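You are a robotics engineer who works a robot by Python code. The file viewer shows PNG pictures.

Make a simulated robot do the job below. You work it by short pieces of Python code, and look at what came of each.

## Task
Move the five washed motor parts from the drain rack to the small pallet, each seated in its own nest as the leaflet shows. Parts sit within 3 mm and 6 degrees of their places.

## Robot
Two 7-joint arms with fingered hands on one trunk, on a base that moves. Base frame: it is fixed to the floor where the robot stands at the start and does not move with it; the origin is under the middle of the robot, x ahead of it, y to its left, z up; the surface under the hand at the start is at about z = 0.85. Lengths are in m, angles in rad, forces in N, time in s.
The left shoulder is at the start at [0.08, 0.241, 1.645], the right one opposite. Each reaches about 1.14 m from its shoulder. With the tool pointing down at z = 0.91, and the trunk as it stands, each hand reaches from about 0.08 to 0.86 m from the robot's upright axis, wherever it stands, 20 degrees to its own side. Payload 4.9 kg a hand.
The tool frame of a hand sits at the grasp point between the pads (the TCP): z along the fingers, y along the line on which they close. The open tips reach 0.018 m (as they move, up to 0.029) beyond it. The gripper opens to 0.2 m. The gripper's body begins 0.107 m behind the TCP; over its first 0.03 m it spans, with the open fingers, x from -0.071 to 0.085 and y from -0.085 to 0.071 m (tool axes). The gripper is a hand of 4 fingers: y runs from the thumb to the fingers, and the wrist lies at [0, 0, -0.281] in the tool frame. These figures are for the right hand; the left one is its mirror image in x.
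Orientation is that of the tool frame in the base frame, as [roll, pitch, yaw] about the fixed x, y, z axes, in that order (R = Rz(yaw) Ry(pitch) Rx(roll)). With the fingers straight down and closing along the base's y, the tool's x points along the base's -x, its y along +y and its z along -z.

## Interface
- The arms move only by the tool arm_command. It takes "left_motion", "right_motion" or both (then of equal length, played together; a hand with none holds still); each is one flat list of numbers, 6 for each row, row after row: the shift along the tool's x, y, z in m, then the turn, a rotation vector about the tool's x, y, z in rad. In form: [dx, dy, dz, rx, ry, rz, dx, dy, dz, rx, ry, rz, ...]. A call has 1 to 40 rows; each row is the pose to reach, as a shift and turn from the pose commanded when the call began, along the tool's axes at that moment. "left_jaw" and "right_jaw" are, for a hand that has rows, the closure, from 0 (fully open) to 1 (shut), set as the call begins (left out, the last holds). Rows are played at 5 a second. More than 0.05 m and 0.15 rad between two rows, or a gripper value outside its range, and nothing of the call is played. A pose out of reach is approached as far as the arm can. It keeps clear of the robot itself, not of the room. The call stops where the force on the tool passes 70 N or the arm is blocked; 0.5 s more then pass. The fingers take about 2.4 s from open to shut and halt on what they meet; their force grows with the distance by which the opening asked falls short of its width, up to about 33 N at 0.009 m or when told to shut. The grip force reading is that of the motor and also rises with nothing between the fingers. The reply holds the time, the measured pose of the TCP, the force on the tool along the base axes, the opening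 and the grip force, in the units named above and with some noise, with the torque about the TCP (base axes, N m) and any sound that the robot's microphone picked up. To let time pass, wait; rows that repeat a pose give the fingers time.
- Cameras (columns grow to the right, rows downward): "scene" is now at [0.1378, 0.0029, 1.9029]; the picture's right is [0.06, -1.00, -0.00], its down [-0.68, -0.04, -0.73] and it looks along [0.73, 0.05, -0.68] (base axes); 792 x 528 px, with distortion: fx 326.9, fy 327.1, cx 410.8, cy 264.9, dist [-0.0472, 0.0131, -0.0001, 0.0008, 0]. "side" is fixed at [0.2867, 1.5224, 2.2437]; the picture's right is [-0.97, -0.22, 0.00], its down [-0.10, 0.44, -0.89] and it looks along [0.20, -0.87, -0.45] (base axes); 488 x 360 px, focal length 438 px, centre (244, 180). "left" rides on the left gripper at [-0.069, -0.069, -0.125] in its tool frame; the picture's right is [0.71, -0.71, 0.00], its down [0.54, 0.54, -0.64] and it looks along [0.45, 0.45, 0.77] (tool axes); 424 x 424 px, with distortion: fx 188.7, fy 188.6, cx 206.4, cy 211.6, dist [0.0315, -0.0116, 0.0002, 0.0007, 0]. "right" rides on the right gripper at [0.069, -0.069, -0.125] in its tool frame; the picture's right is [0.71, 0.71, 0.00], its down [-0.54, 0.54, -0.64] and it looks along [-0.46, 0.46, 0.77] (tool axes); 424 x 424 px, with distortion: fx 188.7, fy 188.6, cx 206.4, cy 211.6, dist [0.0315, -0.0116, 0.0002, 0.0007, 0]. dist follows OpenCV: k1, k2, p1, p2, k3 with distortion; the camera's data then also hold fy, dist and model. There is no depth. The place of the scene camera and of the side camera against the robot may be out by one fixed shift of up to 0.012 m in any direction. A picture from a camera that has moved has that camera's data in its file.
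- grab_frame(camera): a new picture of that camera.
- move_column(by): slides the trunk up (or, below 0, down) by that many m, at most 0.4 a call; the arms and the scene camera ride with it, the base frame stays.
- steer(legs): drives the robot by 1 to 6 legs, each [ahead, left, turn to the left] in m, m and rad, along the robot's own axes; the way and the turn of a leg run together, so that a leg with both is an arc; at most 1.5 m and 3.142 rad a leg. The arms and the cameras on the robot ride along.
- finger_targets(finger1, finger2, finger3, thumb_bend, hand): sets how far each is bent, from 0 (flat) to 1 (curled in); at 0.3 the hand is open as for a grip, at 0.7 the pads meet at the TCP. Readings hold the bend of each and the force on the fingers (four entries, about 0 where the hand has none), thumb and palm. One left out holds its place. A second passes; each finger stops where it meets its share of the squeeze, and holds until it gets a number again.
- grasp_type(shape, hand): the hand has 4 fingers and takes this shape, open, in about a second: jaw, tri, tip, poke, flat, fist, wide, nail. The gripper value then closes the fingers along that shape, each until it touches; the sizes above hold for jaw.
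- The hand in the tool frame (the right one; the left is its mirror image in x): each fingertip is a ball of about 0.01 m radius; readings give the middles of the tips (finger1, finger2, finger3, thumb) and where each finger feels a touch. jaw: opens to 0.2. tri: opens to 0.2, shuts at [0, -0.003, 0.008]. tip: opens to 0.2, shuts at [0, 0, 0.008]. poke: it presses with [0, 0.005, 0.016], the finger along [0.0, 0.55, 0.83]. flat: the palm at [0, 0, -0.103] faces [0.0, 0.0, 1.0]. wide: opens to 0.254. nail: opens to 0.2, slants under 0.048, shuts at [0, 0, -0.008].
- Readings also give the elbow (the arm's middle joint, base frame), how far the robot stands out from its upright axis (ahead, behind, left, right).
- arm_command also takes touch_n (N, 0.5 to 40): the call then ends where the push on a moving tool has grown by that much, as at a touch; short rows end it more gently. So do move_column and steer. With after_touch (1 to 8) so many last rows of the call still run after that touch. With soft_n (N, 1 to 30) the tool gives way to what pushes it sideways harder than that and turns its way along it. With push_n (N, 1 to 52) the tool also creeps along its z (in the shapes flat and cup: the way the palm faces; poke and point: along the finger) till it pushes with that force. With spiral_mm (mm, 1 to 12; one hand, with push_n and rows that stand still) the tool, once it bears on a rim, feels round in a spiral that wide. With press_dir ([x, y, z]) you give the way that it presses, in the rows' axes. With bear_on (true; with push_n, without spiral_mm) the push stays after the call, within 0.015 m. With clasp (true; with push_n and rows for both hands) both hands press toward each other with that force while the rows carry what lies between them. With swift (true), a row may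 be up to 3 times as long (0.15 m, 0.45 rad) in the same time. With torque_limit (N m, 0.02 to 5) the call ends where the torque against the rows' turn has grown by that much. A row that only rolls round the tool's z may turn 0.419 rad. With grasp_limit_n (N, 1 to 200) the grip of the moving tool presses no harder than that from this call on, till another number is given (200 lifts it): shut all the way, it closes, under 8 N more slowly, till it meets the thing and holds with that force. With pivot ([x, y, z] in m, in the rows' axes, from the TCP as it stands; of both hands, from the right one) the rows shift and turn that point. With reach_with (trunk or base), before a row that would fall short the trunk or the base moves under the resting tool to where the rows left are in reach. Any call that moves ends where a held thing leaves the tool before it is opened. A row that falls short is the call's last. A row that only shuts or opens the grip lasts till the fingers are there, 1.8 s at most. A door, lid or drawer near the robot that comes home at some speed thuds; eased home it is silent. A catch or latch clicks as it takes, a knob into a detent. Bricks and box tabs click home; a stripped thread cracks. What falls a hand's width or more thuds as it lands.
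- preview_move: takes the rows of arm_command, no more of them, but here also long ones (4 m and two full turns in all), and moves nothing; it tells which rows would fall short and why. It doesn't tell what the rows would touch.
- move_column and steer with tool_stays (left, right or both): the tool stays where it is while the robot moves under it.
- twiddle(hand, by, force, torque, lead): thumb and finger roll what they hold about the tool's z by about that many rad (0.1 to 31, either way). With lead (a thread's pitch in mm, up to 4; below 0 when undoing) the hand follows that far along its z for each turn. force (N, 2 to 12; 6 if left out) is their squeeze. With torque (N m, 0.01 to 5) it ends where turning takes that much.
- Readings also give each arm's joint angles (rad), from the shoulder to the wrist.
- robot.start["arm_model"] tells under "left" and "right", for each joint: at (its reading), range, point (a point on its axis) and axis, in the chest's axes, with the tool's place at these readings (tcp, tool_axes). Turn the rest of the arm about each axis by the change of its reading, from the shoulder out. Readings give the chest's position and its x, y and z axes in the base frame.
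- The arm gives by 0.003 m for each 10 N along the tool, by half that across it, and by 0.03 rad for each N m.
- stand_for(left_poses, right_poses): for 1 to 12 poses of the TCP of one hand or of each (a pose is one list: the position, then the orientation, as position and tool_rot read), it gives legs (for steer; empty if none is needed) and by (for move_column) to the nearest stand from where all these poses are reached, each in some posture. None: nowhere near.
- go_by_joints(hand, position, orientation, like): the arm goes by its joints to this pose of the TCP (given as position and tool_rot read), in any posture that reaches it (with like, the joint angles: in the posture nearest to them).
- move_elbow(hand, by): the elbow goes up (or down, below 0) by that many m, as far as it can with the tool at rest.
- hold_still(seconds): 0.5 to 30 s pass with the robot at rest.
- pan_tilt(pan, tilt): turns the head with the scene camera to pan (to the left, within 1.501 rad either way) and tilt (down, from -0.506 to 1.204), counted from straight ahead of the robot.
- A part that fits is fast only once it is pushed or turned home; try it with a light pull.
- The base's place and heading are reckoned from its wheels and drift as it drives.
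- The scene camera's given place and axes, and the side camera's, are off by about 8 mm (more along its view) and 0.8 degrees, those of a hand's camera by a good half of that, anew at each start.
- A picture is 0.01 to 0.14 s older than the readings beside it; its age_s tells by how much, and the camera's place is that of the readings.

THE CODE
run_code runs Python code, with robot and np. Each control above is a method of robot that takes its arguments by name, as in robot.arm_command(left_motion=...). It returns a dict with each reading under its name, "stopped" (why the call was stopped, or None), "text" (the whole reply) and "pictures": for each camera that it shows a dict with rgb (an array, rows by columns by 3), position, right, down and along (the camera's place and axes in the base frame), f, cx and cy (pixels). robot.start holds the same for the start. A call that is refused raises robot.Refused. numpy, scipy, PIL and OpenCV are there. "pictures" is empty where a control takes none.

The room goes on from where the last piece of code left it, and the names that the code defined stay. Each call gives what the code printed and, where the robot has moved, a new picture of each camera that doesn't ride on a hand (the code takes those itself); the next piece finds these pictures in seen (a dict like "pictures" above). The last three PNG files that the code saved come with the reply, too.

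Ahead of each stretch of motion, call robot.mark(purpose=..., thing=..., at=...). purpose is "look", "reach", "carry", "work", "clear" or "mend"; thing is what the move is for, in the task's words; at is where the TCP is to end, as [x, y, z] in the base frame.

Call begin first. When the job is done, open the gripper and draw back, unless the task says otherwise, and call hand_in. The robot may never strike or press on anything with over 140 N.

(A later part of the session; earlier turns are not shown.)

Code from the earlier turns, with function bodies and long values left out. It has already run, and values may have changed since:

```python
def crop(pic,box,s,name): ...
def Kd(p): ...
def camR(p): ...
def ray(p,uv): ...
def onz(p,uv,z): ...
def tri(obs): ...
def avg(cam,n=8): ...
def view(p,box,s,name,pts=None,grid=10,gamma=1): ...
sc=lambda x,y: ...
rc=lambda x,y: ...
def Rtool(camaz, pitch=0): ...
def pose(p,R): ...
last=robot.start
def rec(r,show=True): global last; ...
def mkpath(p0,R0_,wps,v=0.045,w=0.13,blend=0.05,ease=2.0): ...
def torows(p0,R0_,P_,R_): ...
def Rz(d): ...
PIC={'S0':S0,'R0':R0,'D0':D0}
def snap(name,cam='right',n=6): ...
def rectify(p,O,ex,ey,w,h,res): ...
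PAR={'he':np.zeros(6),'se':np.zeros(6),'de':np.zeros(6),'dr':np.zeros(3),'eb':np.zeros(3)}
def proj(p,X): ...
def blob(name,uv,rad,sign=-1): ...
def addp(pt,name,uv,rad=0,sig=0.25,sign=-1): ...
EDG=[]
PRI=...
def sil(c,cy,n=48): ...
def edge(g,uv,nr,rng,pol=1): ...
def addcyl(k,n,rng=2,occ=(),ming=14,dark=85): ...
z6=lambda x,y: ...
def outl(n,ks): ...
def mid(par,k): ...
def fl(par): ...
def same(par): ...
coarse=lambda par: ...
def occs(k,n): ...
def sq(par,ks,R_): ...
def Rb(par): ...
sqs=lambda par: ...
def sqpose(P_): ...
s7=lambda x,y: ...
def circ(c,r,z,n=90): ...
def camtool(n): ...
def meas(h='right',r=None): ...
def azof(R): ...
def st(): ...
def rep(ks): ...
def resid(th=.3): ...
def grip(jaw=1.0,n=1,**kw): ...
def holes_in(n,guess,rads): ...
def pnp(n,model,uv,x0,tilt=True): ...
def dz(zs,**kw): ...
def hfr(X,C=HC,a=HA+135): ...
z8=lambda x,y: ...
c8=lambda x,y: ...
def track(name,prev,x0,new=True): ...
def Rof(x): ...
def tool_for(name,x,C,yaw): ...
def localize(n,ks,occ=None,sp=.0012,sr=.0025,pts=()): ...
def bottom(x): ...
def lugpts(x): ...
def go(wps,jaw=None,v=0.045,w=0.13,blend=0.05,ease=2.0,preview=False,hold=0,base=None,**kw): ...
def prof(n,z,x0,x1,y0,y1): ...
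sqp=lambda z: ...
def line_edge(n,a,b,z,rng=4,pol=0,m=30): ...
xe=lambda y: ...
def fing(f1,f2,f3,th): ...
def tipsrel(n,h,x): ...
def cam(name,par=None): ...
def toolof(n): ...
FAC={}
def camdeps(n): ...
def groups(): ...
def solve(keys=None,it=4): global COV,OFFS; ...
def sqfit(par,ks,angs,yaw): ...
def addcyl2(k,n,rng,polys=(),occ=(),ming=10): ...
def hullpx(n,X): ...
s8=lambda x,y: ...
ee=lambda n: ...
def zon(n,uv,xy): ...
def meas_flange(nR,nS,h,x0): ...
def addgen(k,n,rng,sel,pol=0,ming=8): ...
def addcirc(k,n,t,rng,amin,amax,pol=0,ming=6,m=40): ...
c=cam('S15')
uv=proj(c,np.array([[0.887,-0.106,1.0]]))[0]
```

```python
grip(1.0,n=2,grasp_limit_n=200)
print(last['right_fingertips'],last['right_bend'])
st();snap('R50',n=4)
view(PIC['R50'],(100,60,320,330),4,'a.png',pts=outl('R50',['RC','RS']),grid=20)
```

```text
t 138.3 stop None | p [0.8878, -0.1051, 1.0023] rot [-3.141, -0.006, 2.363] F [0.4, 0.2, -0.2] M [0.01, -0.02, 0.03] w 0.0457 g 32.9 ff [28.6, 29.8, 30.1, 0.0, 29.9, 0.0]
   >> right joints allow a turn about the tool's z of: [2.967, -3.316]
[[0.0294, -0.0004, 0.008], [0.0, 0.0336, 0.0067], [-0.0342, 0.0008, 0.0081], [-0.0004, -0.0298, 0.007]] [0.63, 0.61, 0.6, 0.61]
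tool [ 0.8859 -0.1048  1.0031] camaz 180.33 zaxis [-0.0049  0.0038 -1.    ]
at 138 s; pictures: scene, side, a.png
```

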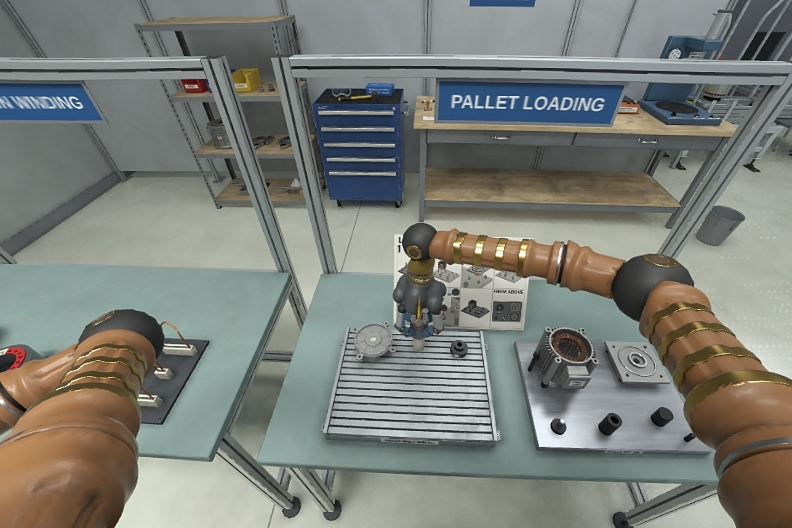

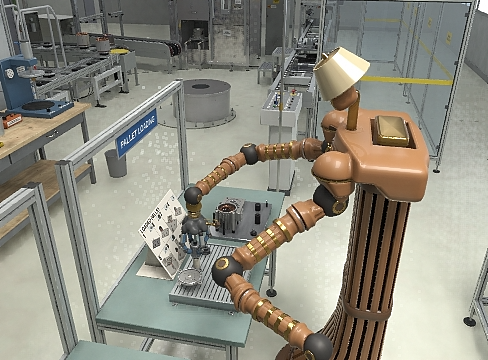

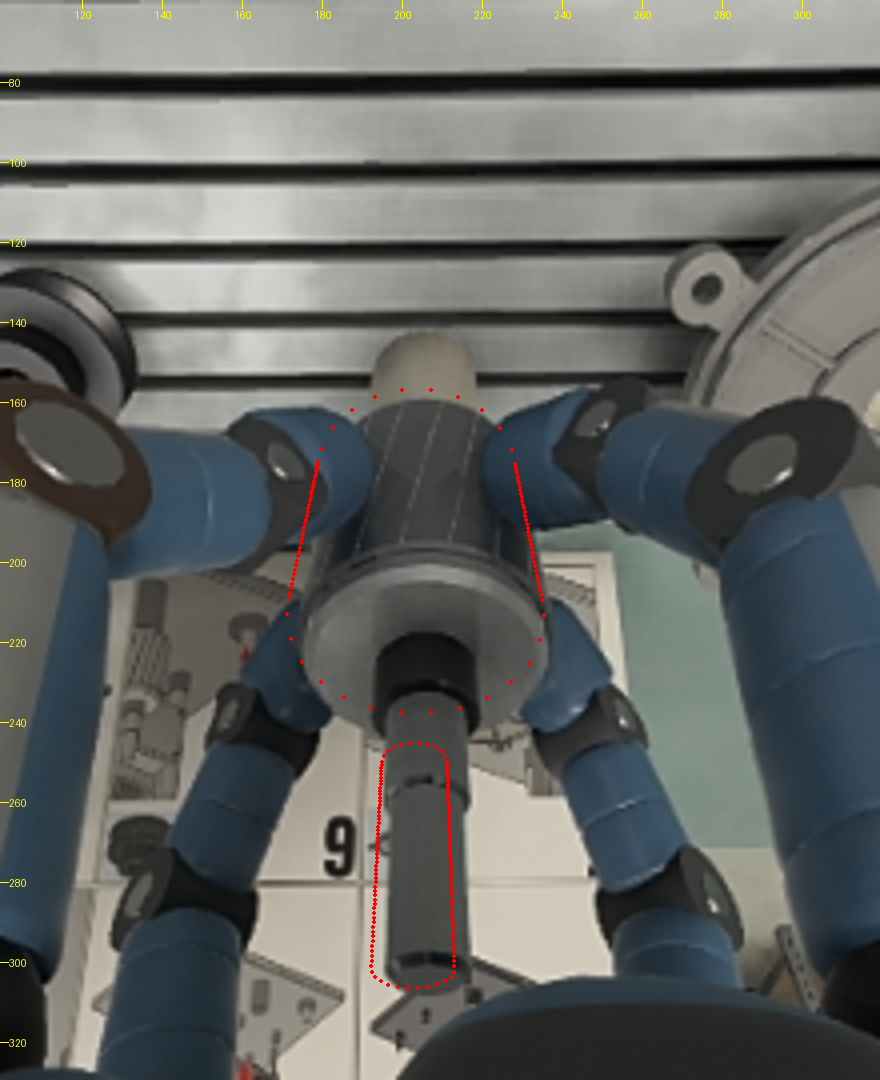

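```python
robot.mark(purpose='carry',thing='rotor',at=[0.6804,-0.5844,0.99])
dz([0.002,0.006,0.012,0.02,0.03,0.04,0.05,0.06,0.07,0.078,0.083,0.085])
print(last['right_fingertips'],last['right_bend'])
st();snap('R51',n=4);snap('S16','scene',n=6)
view(PIC['R51'],(100,60,320,330),4,'a.png',grid=20)
view(PIC['S16'],(380,270,460,370),10,'b.png')
```

```text
t 141.8 stop None | p [0.8868, -0.1045, 1.0878] rot [3.141, -0.002, 2.364] F [0.2, 0.4, -12.2] M [0.05, 0.05, -0.01] w 0.0456 g 33.3 ff [27.5, 31.5, 31.4, 0.0, 27.5, 0.1]
   >> right joints allow a turn about the tool's z of: [2.793, -3.316]
[[0.0294, -0.0004, 0.008], [-0.0002, 0.034, 0.0083], [-0.0355, 0.0002, 0.0076], [-0.0001, -0.0282, 0.0075]] [0.63, 0.61, 0.6, 0.61]
tool [ 0.8874 -0.1053  1.0886] camaz 180.42 zaxis [ 0.0001  0.0022 -1.    ]
at 142 s; pictures: scene, side, a.png, b.png
```

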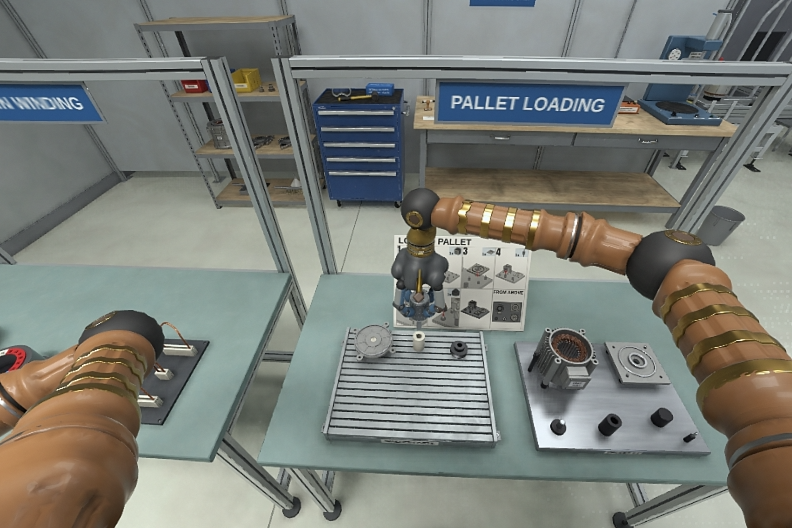

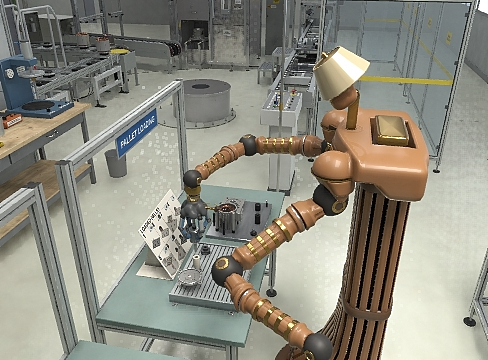

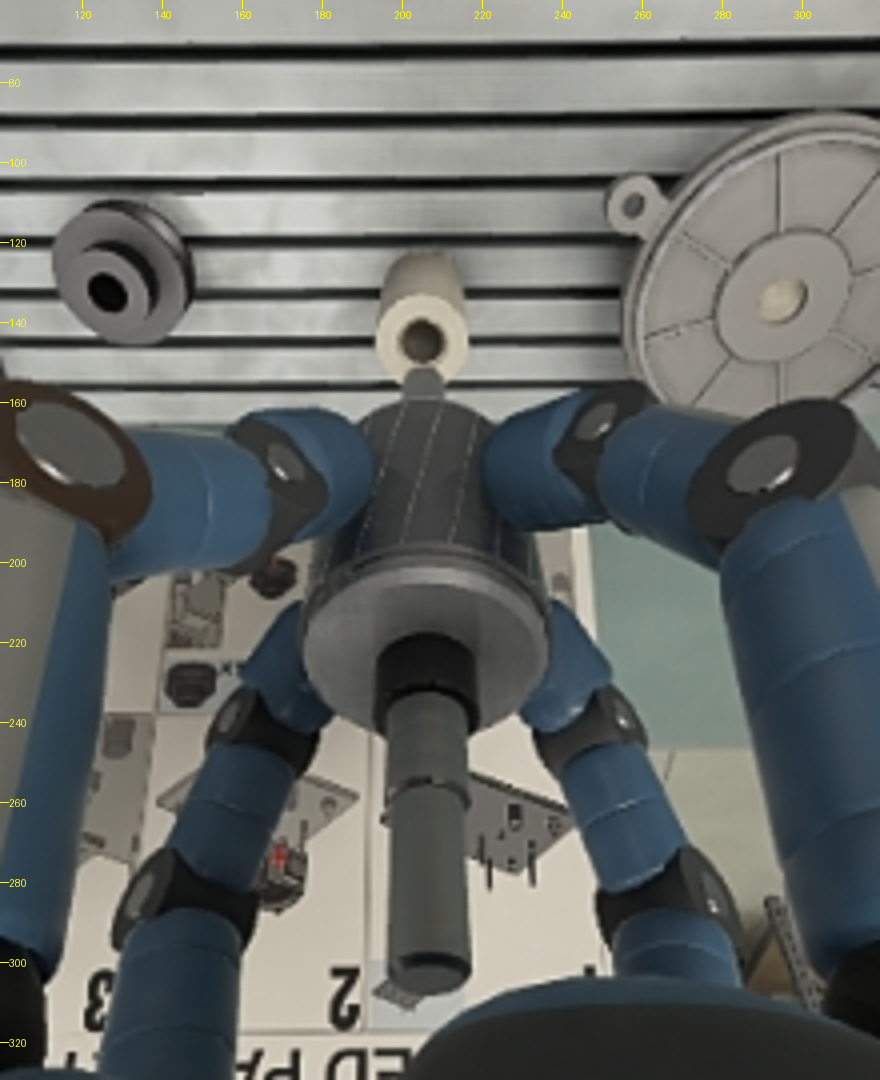

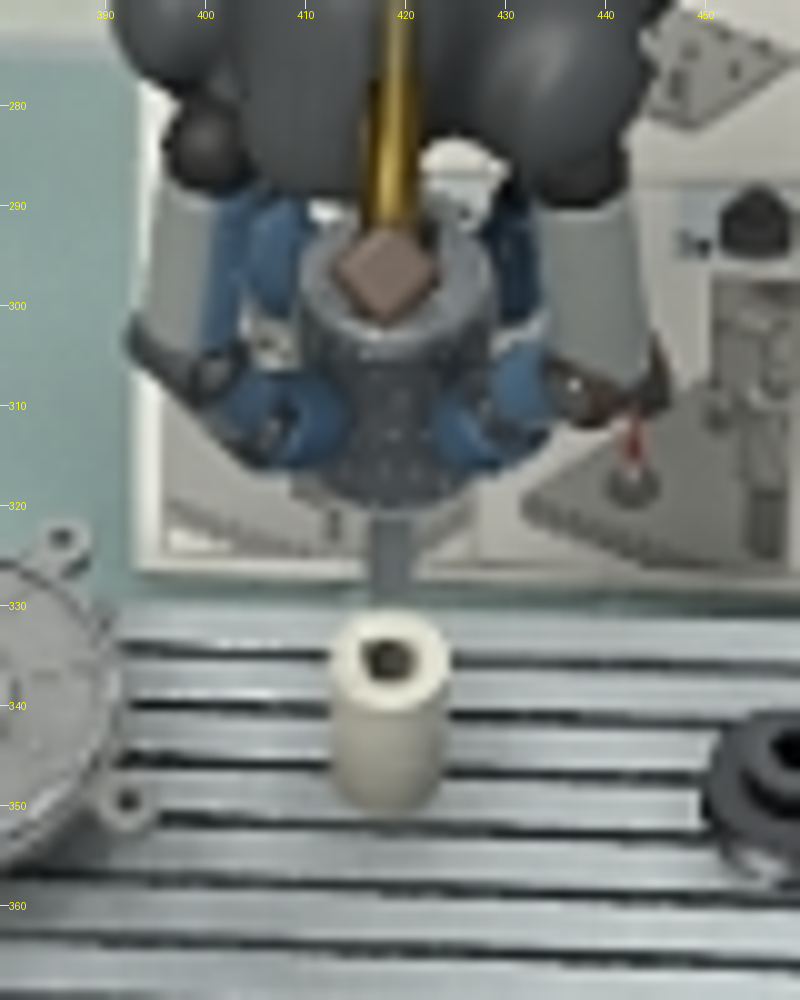

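```python
view(PIC['R51'],(185,115,225,170),18,'a.png',grid=5)
view(PIC['S16'],(405,310,432,355),22,'b.png',grid=5)
```

```text
at 142 s; pictures: a.png, b.png
```

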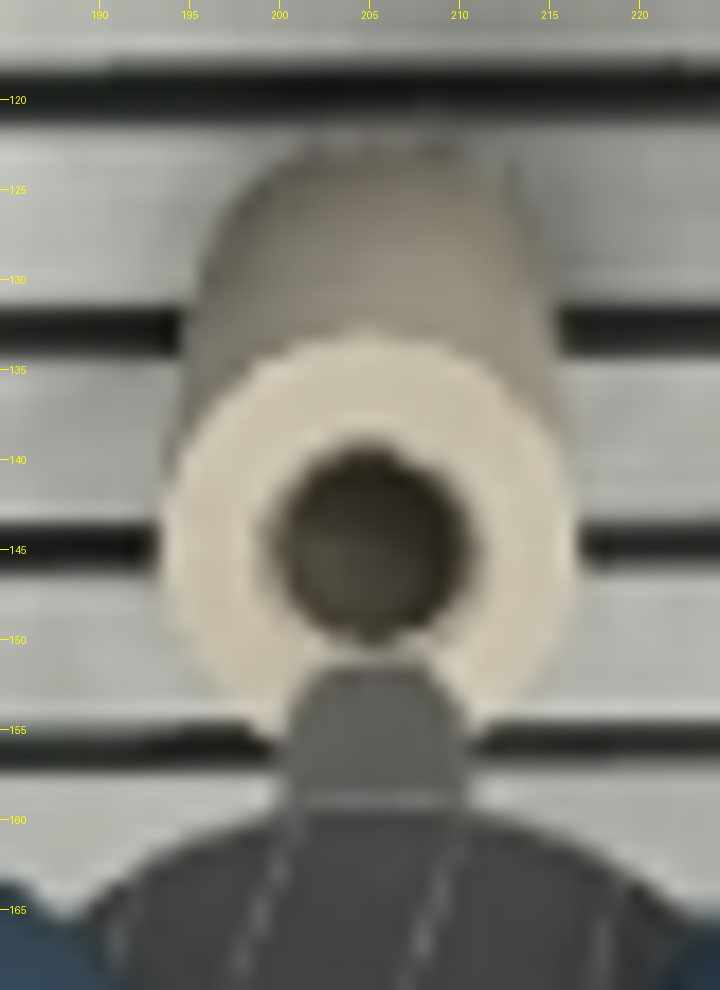

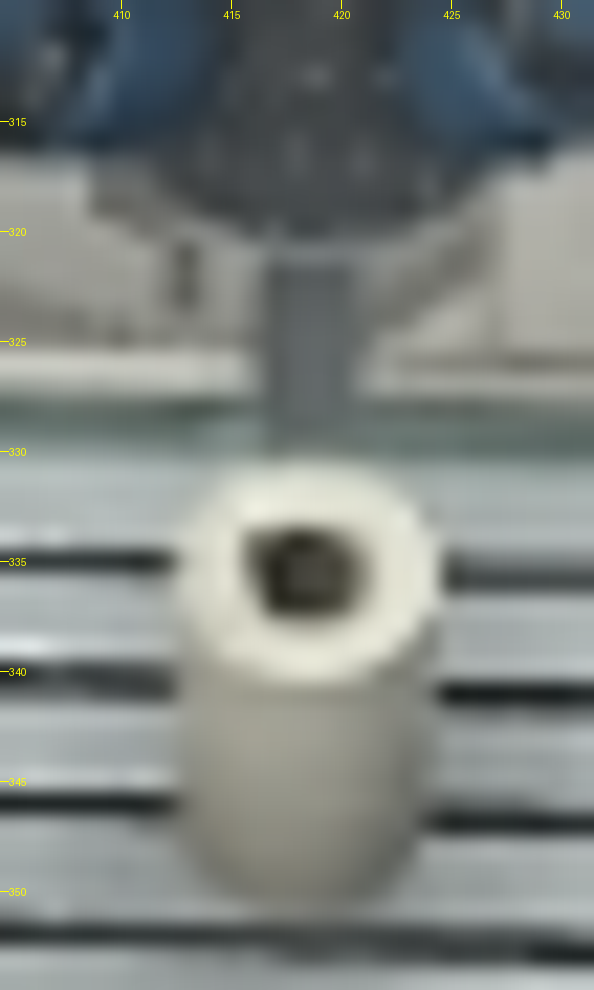

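```python
for c in ['CP','K','CS','PD']: addcyl2(c,'S16',1.5)
camdeps('S16');solve(['@S16'],3);print(PAR['@S16'])
X,e=tri([(cam('R51'),(205.0,144.7)),(cam('S16'),(418.3,335.5))]);print(X,e)
c=cam('R51')
for z in (0.935,0.94,0.945):
    P=onz(c,np.array([[205,144.7],[193.3,144.7],[216.6,144.7],[199.3,144.7],[210.7,144.7]]),z);print(z,P[0],np.linalg.norm(P[1]-P[2])/2,np.linalg.norm(P[3]-P[4])/2, onz(cam('S16'),np.array([[418.3,335.5]]),z))
for z in (0.965,0.97,0.975,0.98,0.985):
    P=onz(c,np.array([[205.2,156.3],[200.1,156.3],[210.3,156.3]]),z);print(z,P[0],np.linalg.norm(P[1]-P[2])/2,proj(cam('S16'),P[:1]))
print(toolof('R51'))
```

```text
rms 0.207 n=237
[ 0.0001 -0.     -0.      0.      0.      0.0002]
[ 0.8885 -0.1056  0.9436] [array([-0.1954,  0.0076]), array([-0.0995, -0.0005])]
0.935 [ 0.8917 -0.1053  0.935 ] 0.017397838070281543 0.00851280132456788 [[ 0.8947 -0.1057  0.935 ]]
0.94 [ 0.8899 -0.1053  0.94  ] 0.017088175870804367 0.008361282913416507 [[ 0.8911 -0.1058  0.94  ]]
0.945 [ 0.888  -0.1053  0.945 ] 0.016778513671327176 0.008209764502265125 [[ 0.8875 -0.1059  0.945 ]]
0.965 [ 0.8966 -0.105   0.965 ] 0.007090831493001256 [[418.2066 328.6173]]
0.97 [ 0.8944 -0.105   0.97  ] 0.00694953280770826 [[418.2041 328.174 ]]
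0.975 [ 0.8922 -0.105   0.975 ] 0.0068082341224152635 [[418.2016 327.7257]]
0.98 [ 0.8901 -0.105   0.98  ] 0.006666935437122268 [[418.199  327.2725]]
0.985 [ 0.8879 -0.105   0.985 ] 0.006525636751829265 [[418.1965 326.8142]]
(array([ 0.8874, -0.1053,  1.0886]), array([[-0.7122,  0.7019,  0.0001],
       [ 0.7019,  0.7122,  0.0022],
       [ 0.0015,  0.0016, -1.    ]]))
at 142 s; pictures: none, as the robot has not moved
```

```python
wps=[((0.70,-0.36,1.092),Rtool(200)),((0.6782,-0.586,1.075),Rtool(216)),((0.6782,-0.586,1.048),Rtool(216))]
go(wps,v=0.04,blend=0.1,ease=3,preview=True)
go(wps,v=0.04,blend=0.1,ease=3,hold=1)
st();snap('R52',n=4);snap('S17','scene',n=6)
print(last['right_fingertips'])
view(PIC['R52'],(100,60,320,330),4,'a.png',grid=20,pts=outl('R52',['K']))
view(PIC['S17'],(570,360,660,450),10,'b.png',pts=outl('S17',['K']))
```

```text
17 every row is in reach
right fingertips at the last pose, as now bent (base frame): [[0.648, -0.58, 1.039], [0.682, -0.551, 1.039], [0.711, -0.59, 1.039], [0.672, -0.613, 1.04]]
t 146.6 stop None | p [0.6779, -0.5859, 1.0455] rot [-3.141, -0.001, 2.979] F [-0.3, 0.6, -11.6] M [-0.01, 0.03, 0.0] w 0.0456 g 33.1 ff [25.6, 32.7, 32.6, 0.0, 25.5, 0.0]
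   >> right joints allow a turn about the tool's z of: [4.014, -2.269]
tool [ 0.6756 -0.5858  1.0469] camaz 215.77 zaxis [-0.0014 -0.0001 -1.    ]
[[0.0295, 0.0012, 0.008], [-0.0002, 0.034, 0.0083], [-0.0346, 0.0008, 0.0079], [-0.0001, -0.0282, 0.0075]]
at 147 s; pictures: scene, side, a.png, b.png
```

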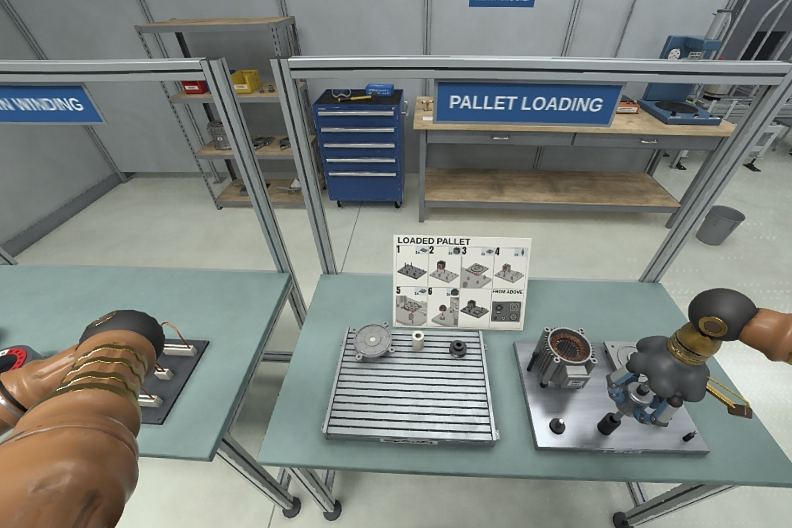

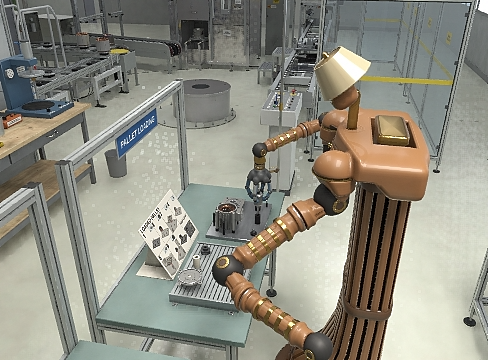

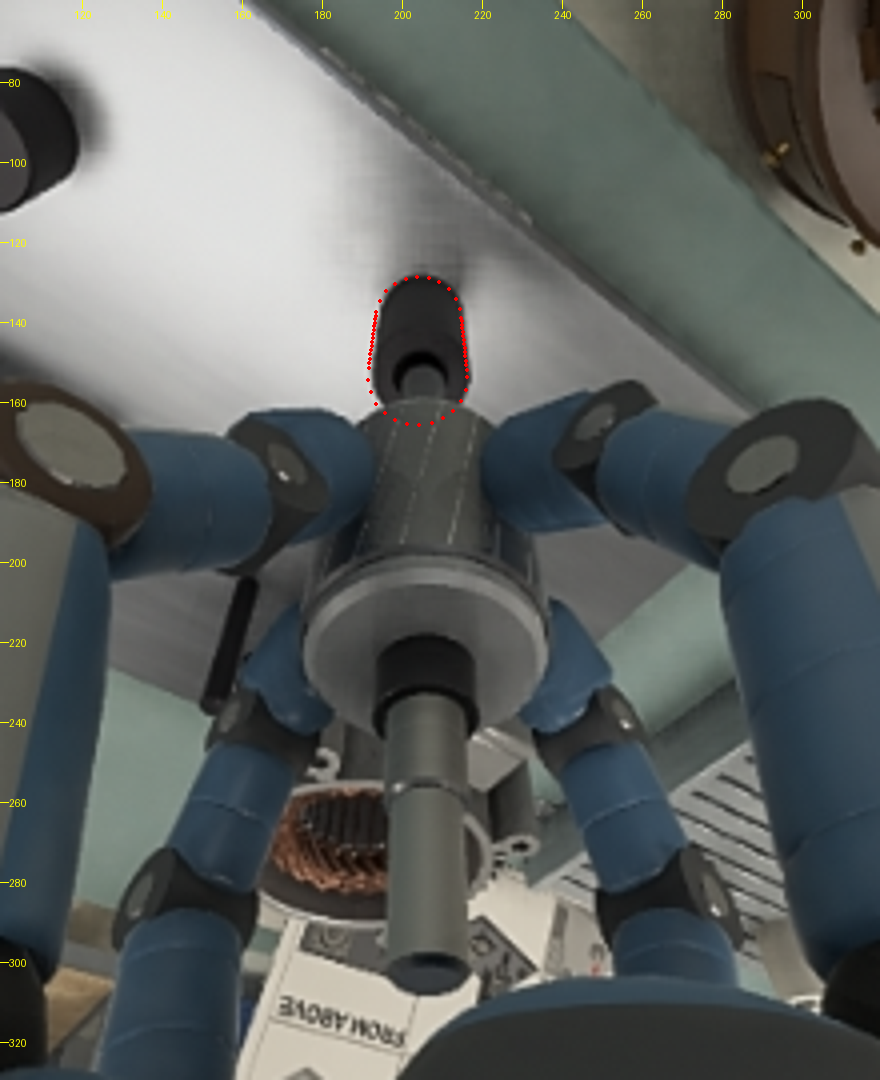

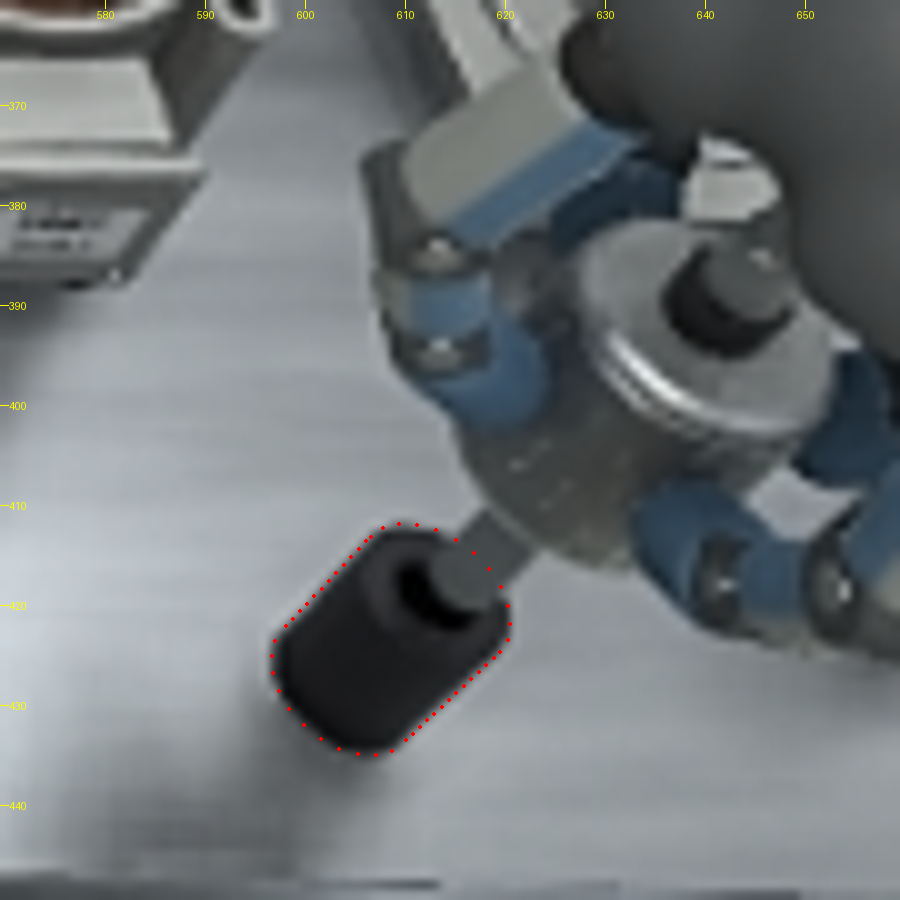

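```python
PAR['SH']=np.array([0.6795,-0.5845,0.0062,0.937,0.97])
camdeps('R52');camdeps('S17')
for rng in (2.,1.3):
    addgen('K','R52',rng,lambda uv,t:uv[:,1]<156,pol=1)
    addgen('K','S17',rng,lambda uv,t:~((uv[:,0]>612)&(uv[:,1]<421)),pol=1)
    for c in ['CS','PD']: addcyl2(c,'S17',1.3)
    solve(['@R52','@S17'],3)
print(PAR['@R52'],PAR['@S17'])
def kb(n,r=0.0082,m=24):
    a=np.linspace(0,2*np.pi,m);K=PAR['K'];return proj(cam(n),np.c_[K[0]+r*np.cos(a),K[1]+r*np.sin(a),np.full(m,K[4])])
view(PIC['R52'],(185,122,225,168),20,'a.png',grid=5,pts=np.r_[outl('R52',['K','SH']),kb('R52')],gamma=.55)
view(PIC['S17'],(594,402,630,438),25,'b.png',grid=5,pts=np.r_[outl('S17',['K','SH']),kb('S17')],gamma=.55)
```

```text
rms 0.210 n=218
rms 0.207 n=219
[ 0.0008 -0.0003  0.0001 -0.0006 -0.0014 -0.0004] [-0.     -0.0001 -0.0001 -0.0004  0.0003  0.0006]
at 147 s; pictures: a.png, b.png
```

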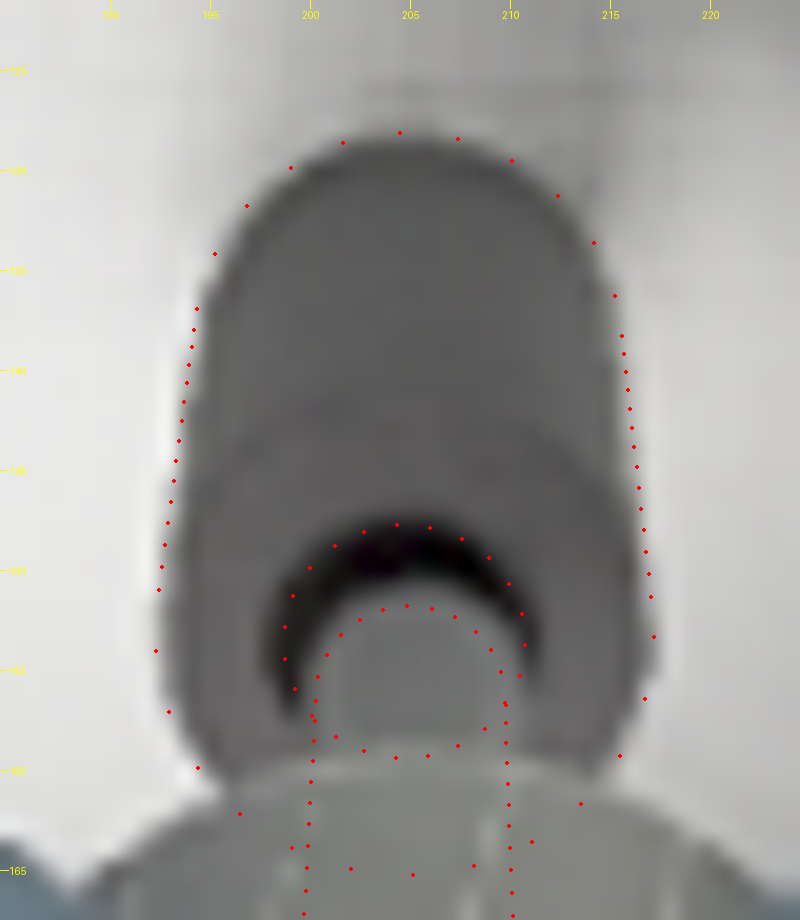

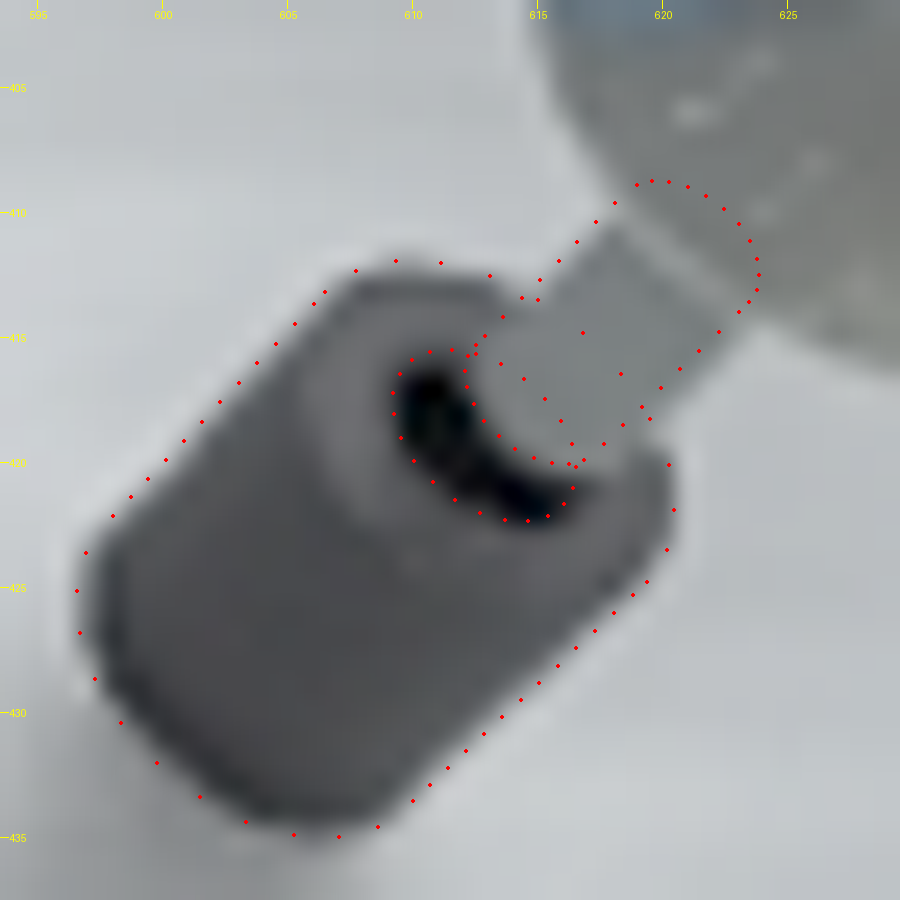

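```python
PRI['SH']=(PAR['SH'].copy(),np.array([.01,.01,.002,.01,1e-5]))
for rng in (2.,1.2,1.0):
    addgen('SH','R52',rng,lambda uv,t:uv[:,1]<157.5,pol=-1,ming=4)
    e1=[e for e in EDG if e[0]=='SH' and e[1]=='R52']
    addgen('SH','S17',rng,lambda uv,t:(t<0.05)&(uv[:,0]<617),pol=-1,ming=4)
    e2=[e for e in EDG if e[0]=='SH' and e[1]=='S17']
    addgen('SH','S17',rng,lambda uv,t:(t>0.42)&(t<0.75),pol=1,ming=4)
    EDG.extend(e2)
    sd=solve(['SH'],3);print(PAR['SH'],PAR['SH'][:2]-PAR['K'][:2],sd)
view(PIC['R52'],(185,122,225,168),20,'a.png',grid=5,pts=np.r_[outl('R52',['K','SH']),kb('R52',.009)],gamma=.55)
view(PIC['S17'],(594,402,630,438),25,'b.png',grid=5,pts=np.r_[outl('S17',['K','SH']),kb('S17',.009)],gamma=.55)
print(toolof('R52'))
```

```text
rms 0.113 n=59
[ 0.6784 -0.5849  0.007   0.9382  0.97  ] [-0.002  -0.0005] {'SH': array([0.0003, 0.0003, 0.0003, 0.001 , 0.    ])}
rms 0.116 n=58
[ 0.6784 -0.5849  0.007   0.9381  0.97  ] [-0.002  -0.0005] {'SH': array([0.0003, 0.0002, 0.0002, 0.0009, 0.    ])}
rms 0.116 n=58
[ 0.6784 -0.5849  0.007   0.9381  0.97  ] [-0.002  -0.0005] {'SH': array([0.0003, 0.0002, 0.0002, 0.0009, 0.    ])}
(array([ 0.6766, -0.5863,  1.0471]), array([[-0.987 ,  0.1608,  0.    ],
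       [ 0.1608,  0.987 , -0.0007],
       [-0.0002, -0.0007, -1.    ]]))
at 147 s; pictures: a.png, b.png
```

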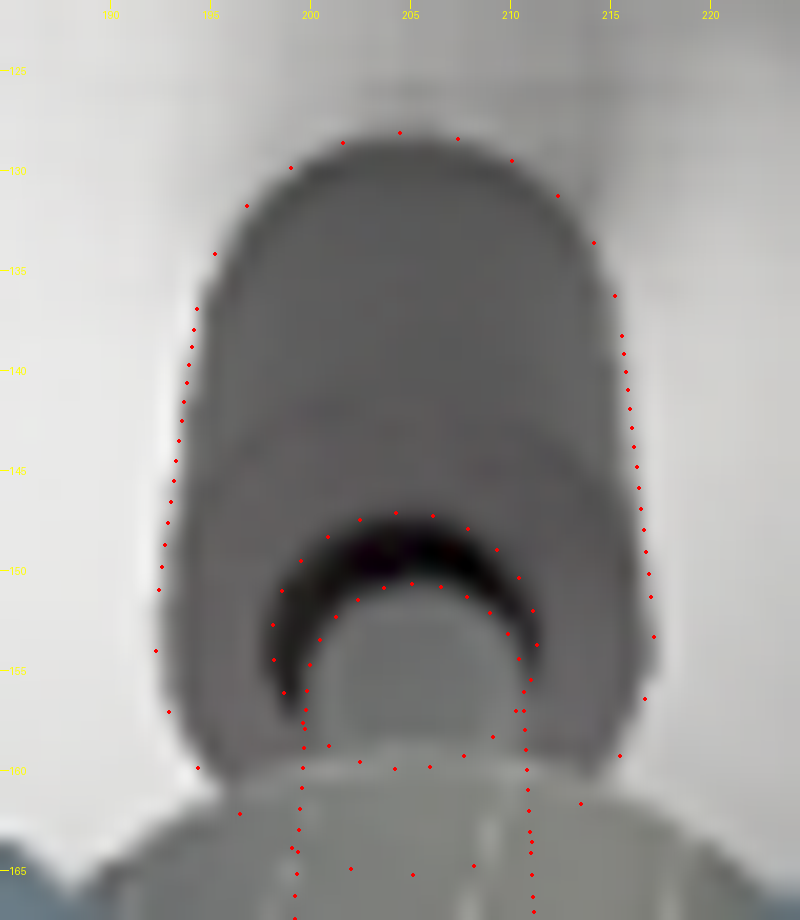

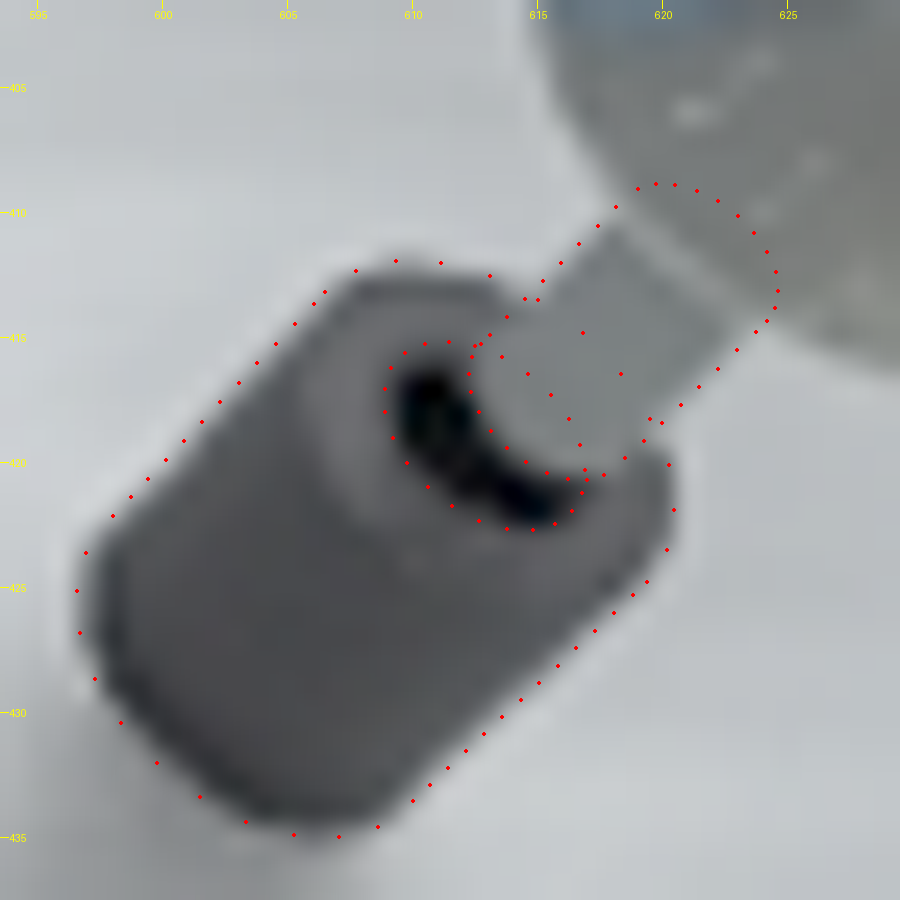

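```python
p0,R0=toolof('R52')
zs=[0.002,0.005,0.008,0.011,0.014,0.018]+list(np.arange(0.023,0.0551,0.005))+[0.056,0.0585,0.061,0.063,0.065,0.067]
rows=[]
for i,z in enumerate(zs):
    f=min(1,(i+1)/2);d=np.array([0.0018*f,0.00045*f,-z]);rows.append(np.r_[R0.T@d,0,0,0])
rec(robot.arm_command(right_motion=np.array(rows).ravel().tolist(),touch_n=9))
st();snap('R53',n=4);snap('S18','scene',n=6)
view(PIC['R53'],(100,60,320,330),4,'a.png',grid=20,gamma=.7)
view(PIC['S18'],(570,360,660,450),10,'b.png',gamma=.7)
```

```text
t 151.2 stop stopped in row 19 (right hand): the force on the tool changed by as much as was asked; the commanded pose now lies on the row's line, as far along as the tool got | p [0.6802, -0.5839, 0.9842] rot [-3.139, -0.001, 2.979] F [-0.1, -1.6, -8.6] M [-0.09, 0.02, -0.02] w 0.0454 g 33.5 ff [24.5, 32.9, 33.4, 0.0, 23.6, 0.1]
   >> right joints allow a turn about the tool's z of: [4.014, -2.443]
   >> stopped in row 19 (right hand): the force on the tool changed by as much as was asked; the commanded pose now lies on the row's line, as far along as the tool got
tool [ 0.6775 -0.5843  0.9849] camaz 215.83 zaxis [-0.0006 -0.0034 -1.    ]
at 151 s; pictures: scene, side, a.png, b.png
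```

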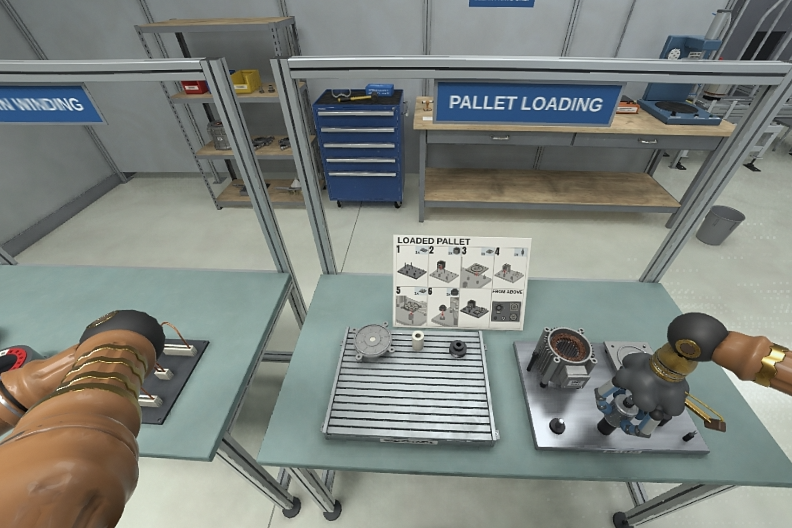

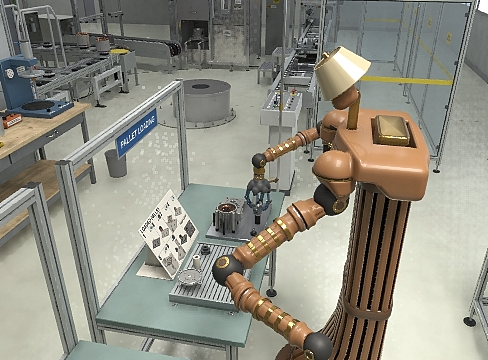

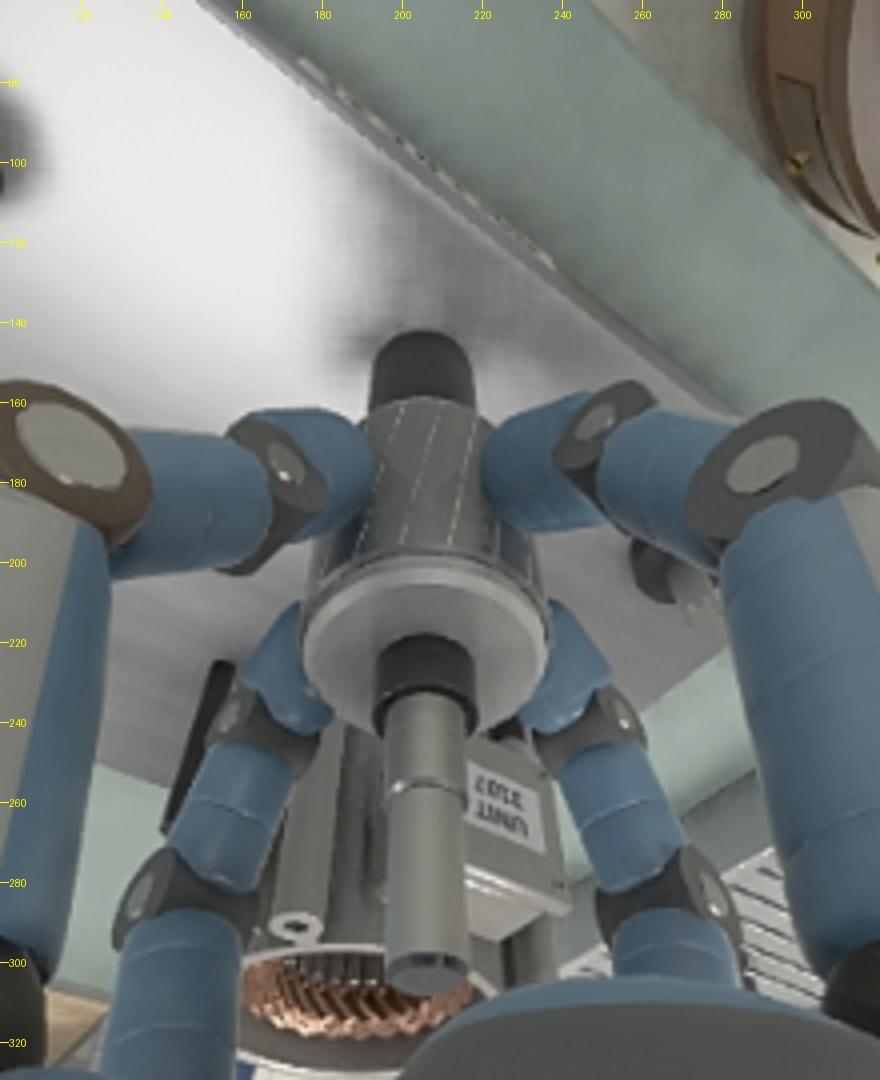

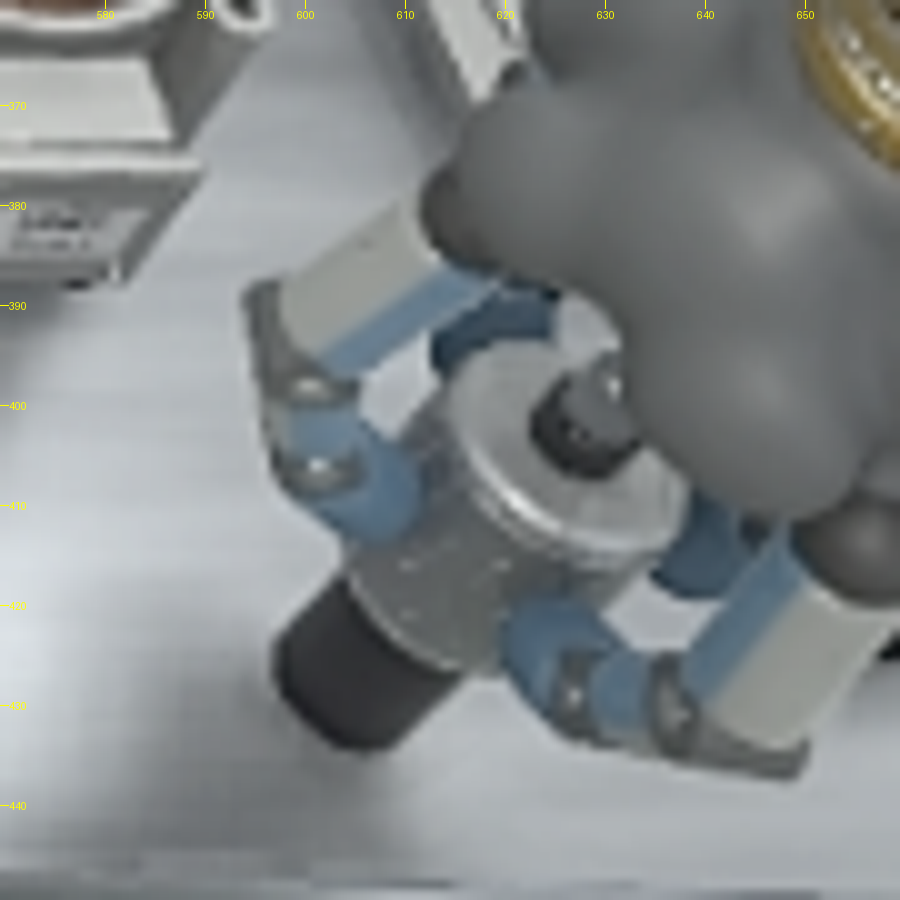

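```python
view(PIC['R51'],(240,70,360,190),9,'a.png',grid=10)
view(PIC['S18'],(345,312,405,372),18,'b.png',grid=5)
snap('D9','side',n=8)
view(PIC['D9'],(165,240,225,300),18,'c.png',grid=5)
print(list(PIC.keys()))
```

```text
['S0', 'R0', 'D0', 'S1', 'D1', 'R1', 'S2', 'R2', 'S3', 'R3', 'S4', 'R4', 'S5', 'D2', 'R5', 'R6', 'R7', 'R8', 'R9', 'R10', 'R11', 'R12', 'S6', 'D3', 'R13', 'R14', 'S7', 'D4', 'R15', 'R16', 'R17', 'R18', 'R19', 'R20', 'S8', 'R21', 'S9', 'R22', 'R23', 'R24', 'S10', 'R25', 'R26', 'R27', 'R28', 'R29', 'S11', 'R30', 'R31', 'R32', 'R33', 'R34', 'R35', 'R36', 'R37', 'R38', 'R39', 'R40', 'R41', 'R42', 'R43', 'R44', 'S12', 'R45', 'S13', 'R46', 'S14', 'R47', 'R48', 'S15', 'R49', 'R50', 'R51', 'S16', 'R52', 'S17', 'R53', 'S18', 'D9']
at 151 s; pictures: a.png, b.png, c.png
```

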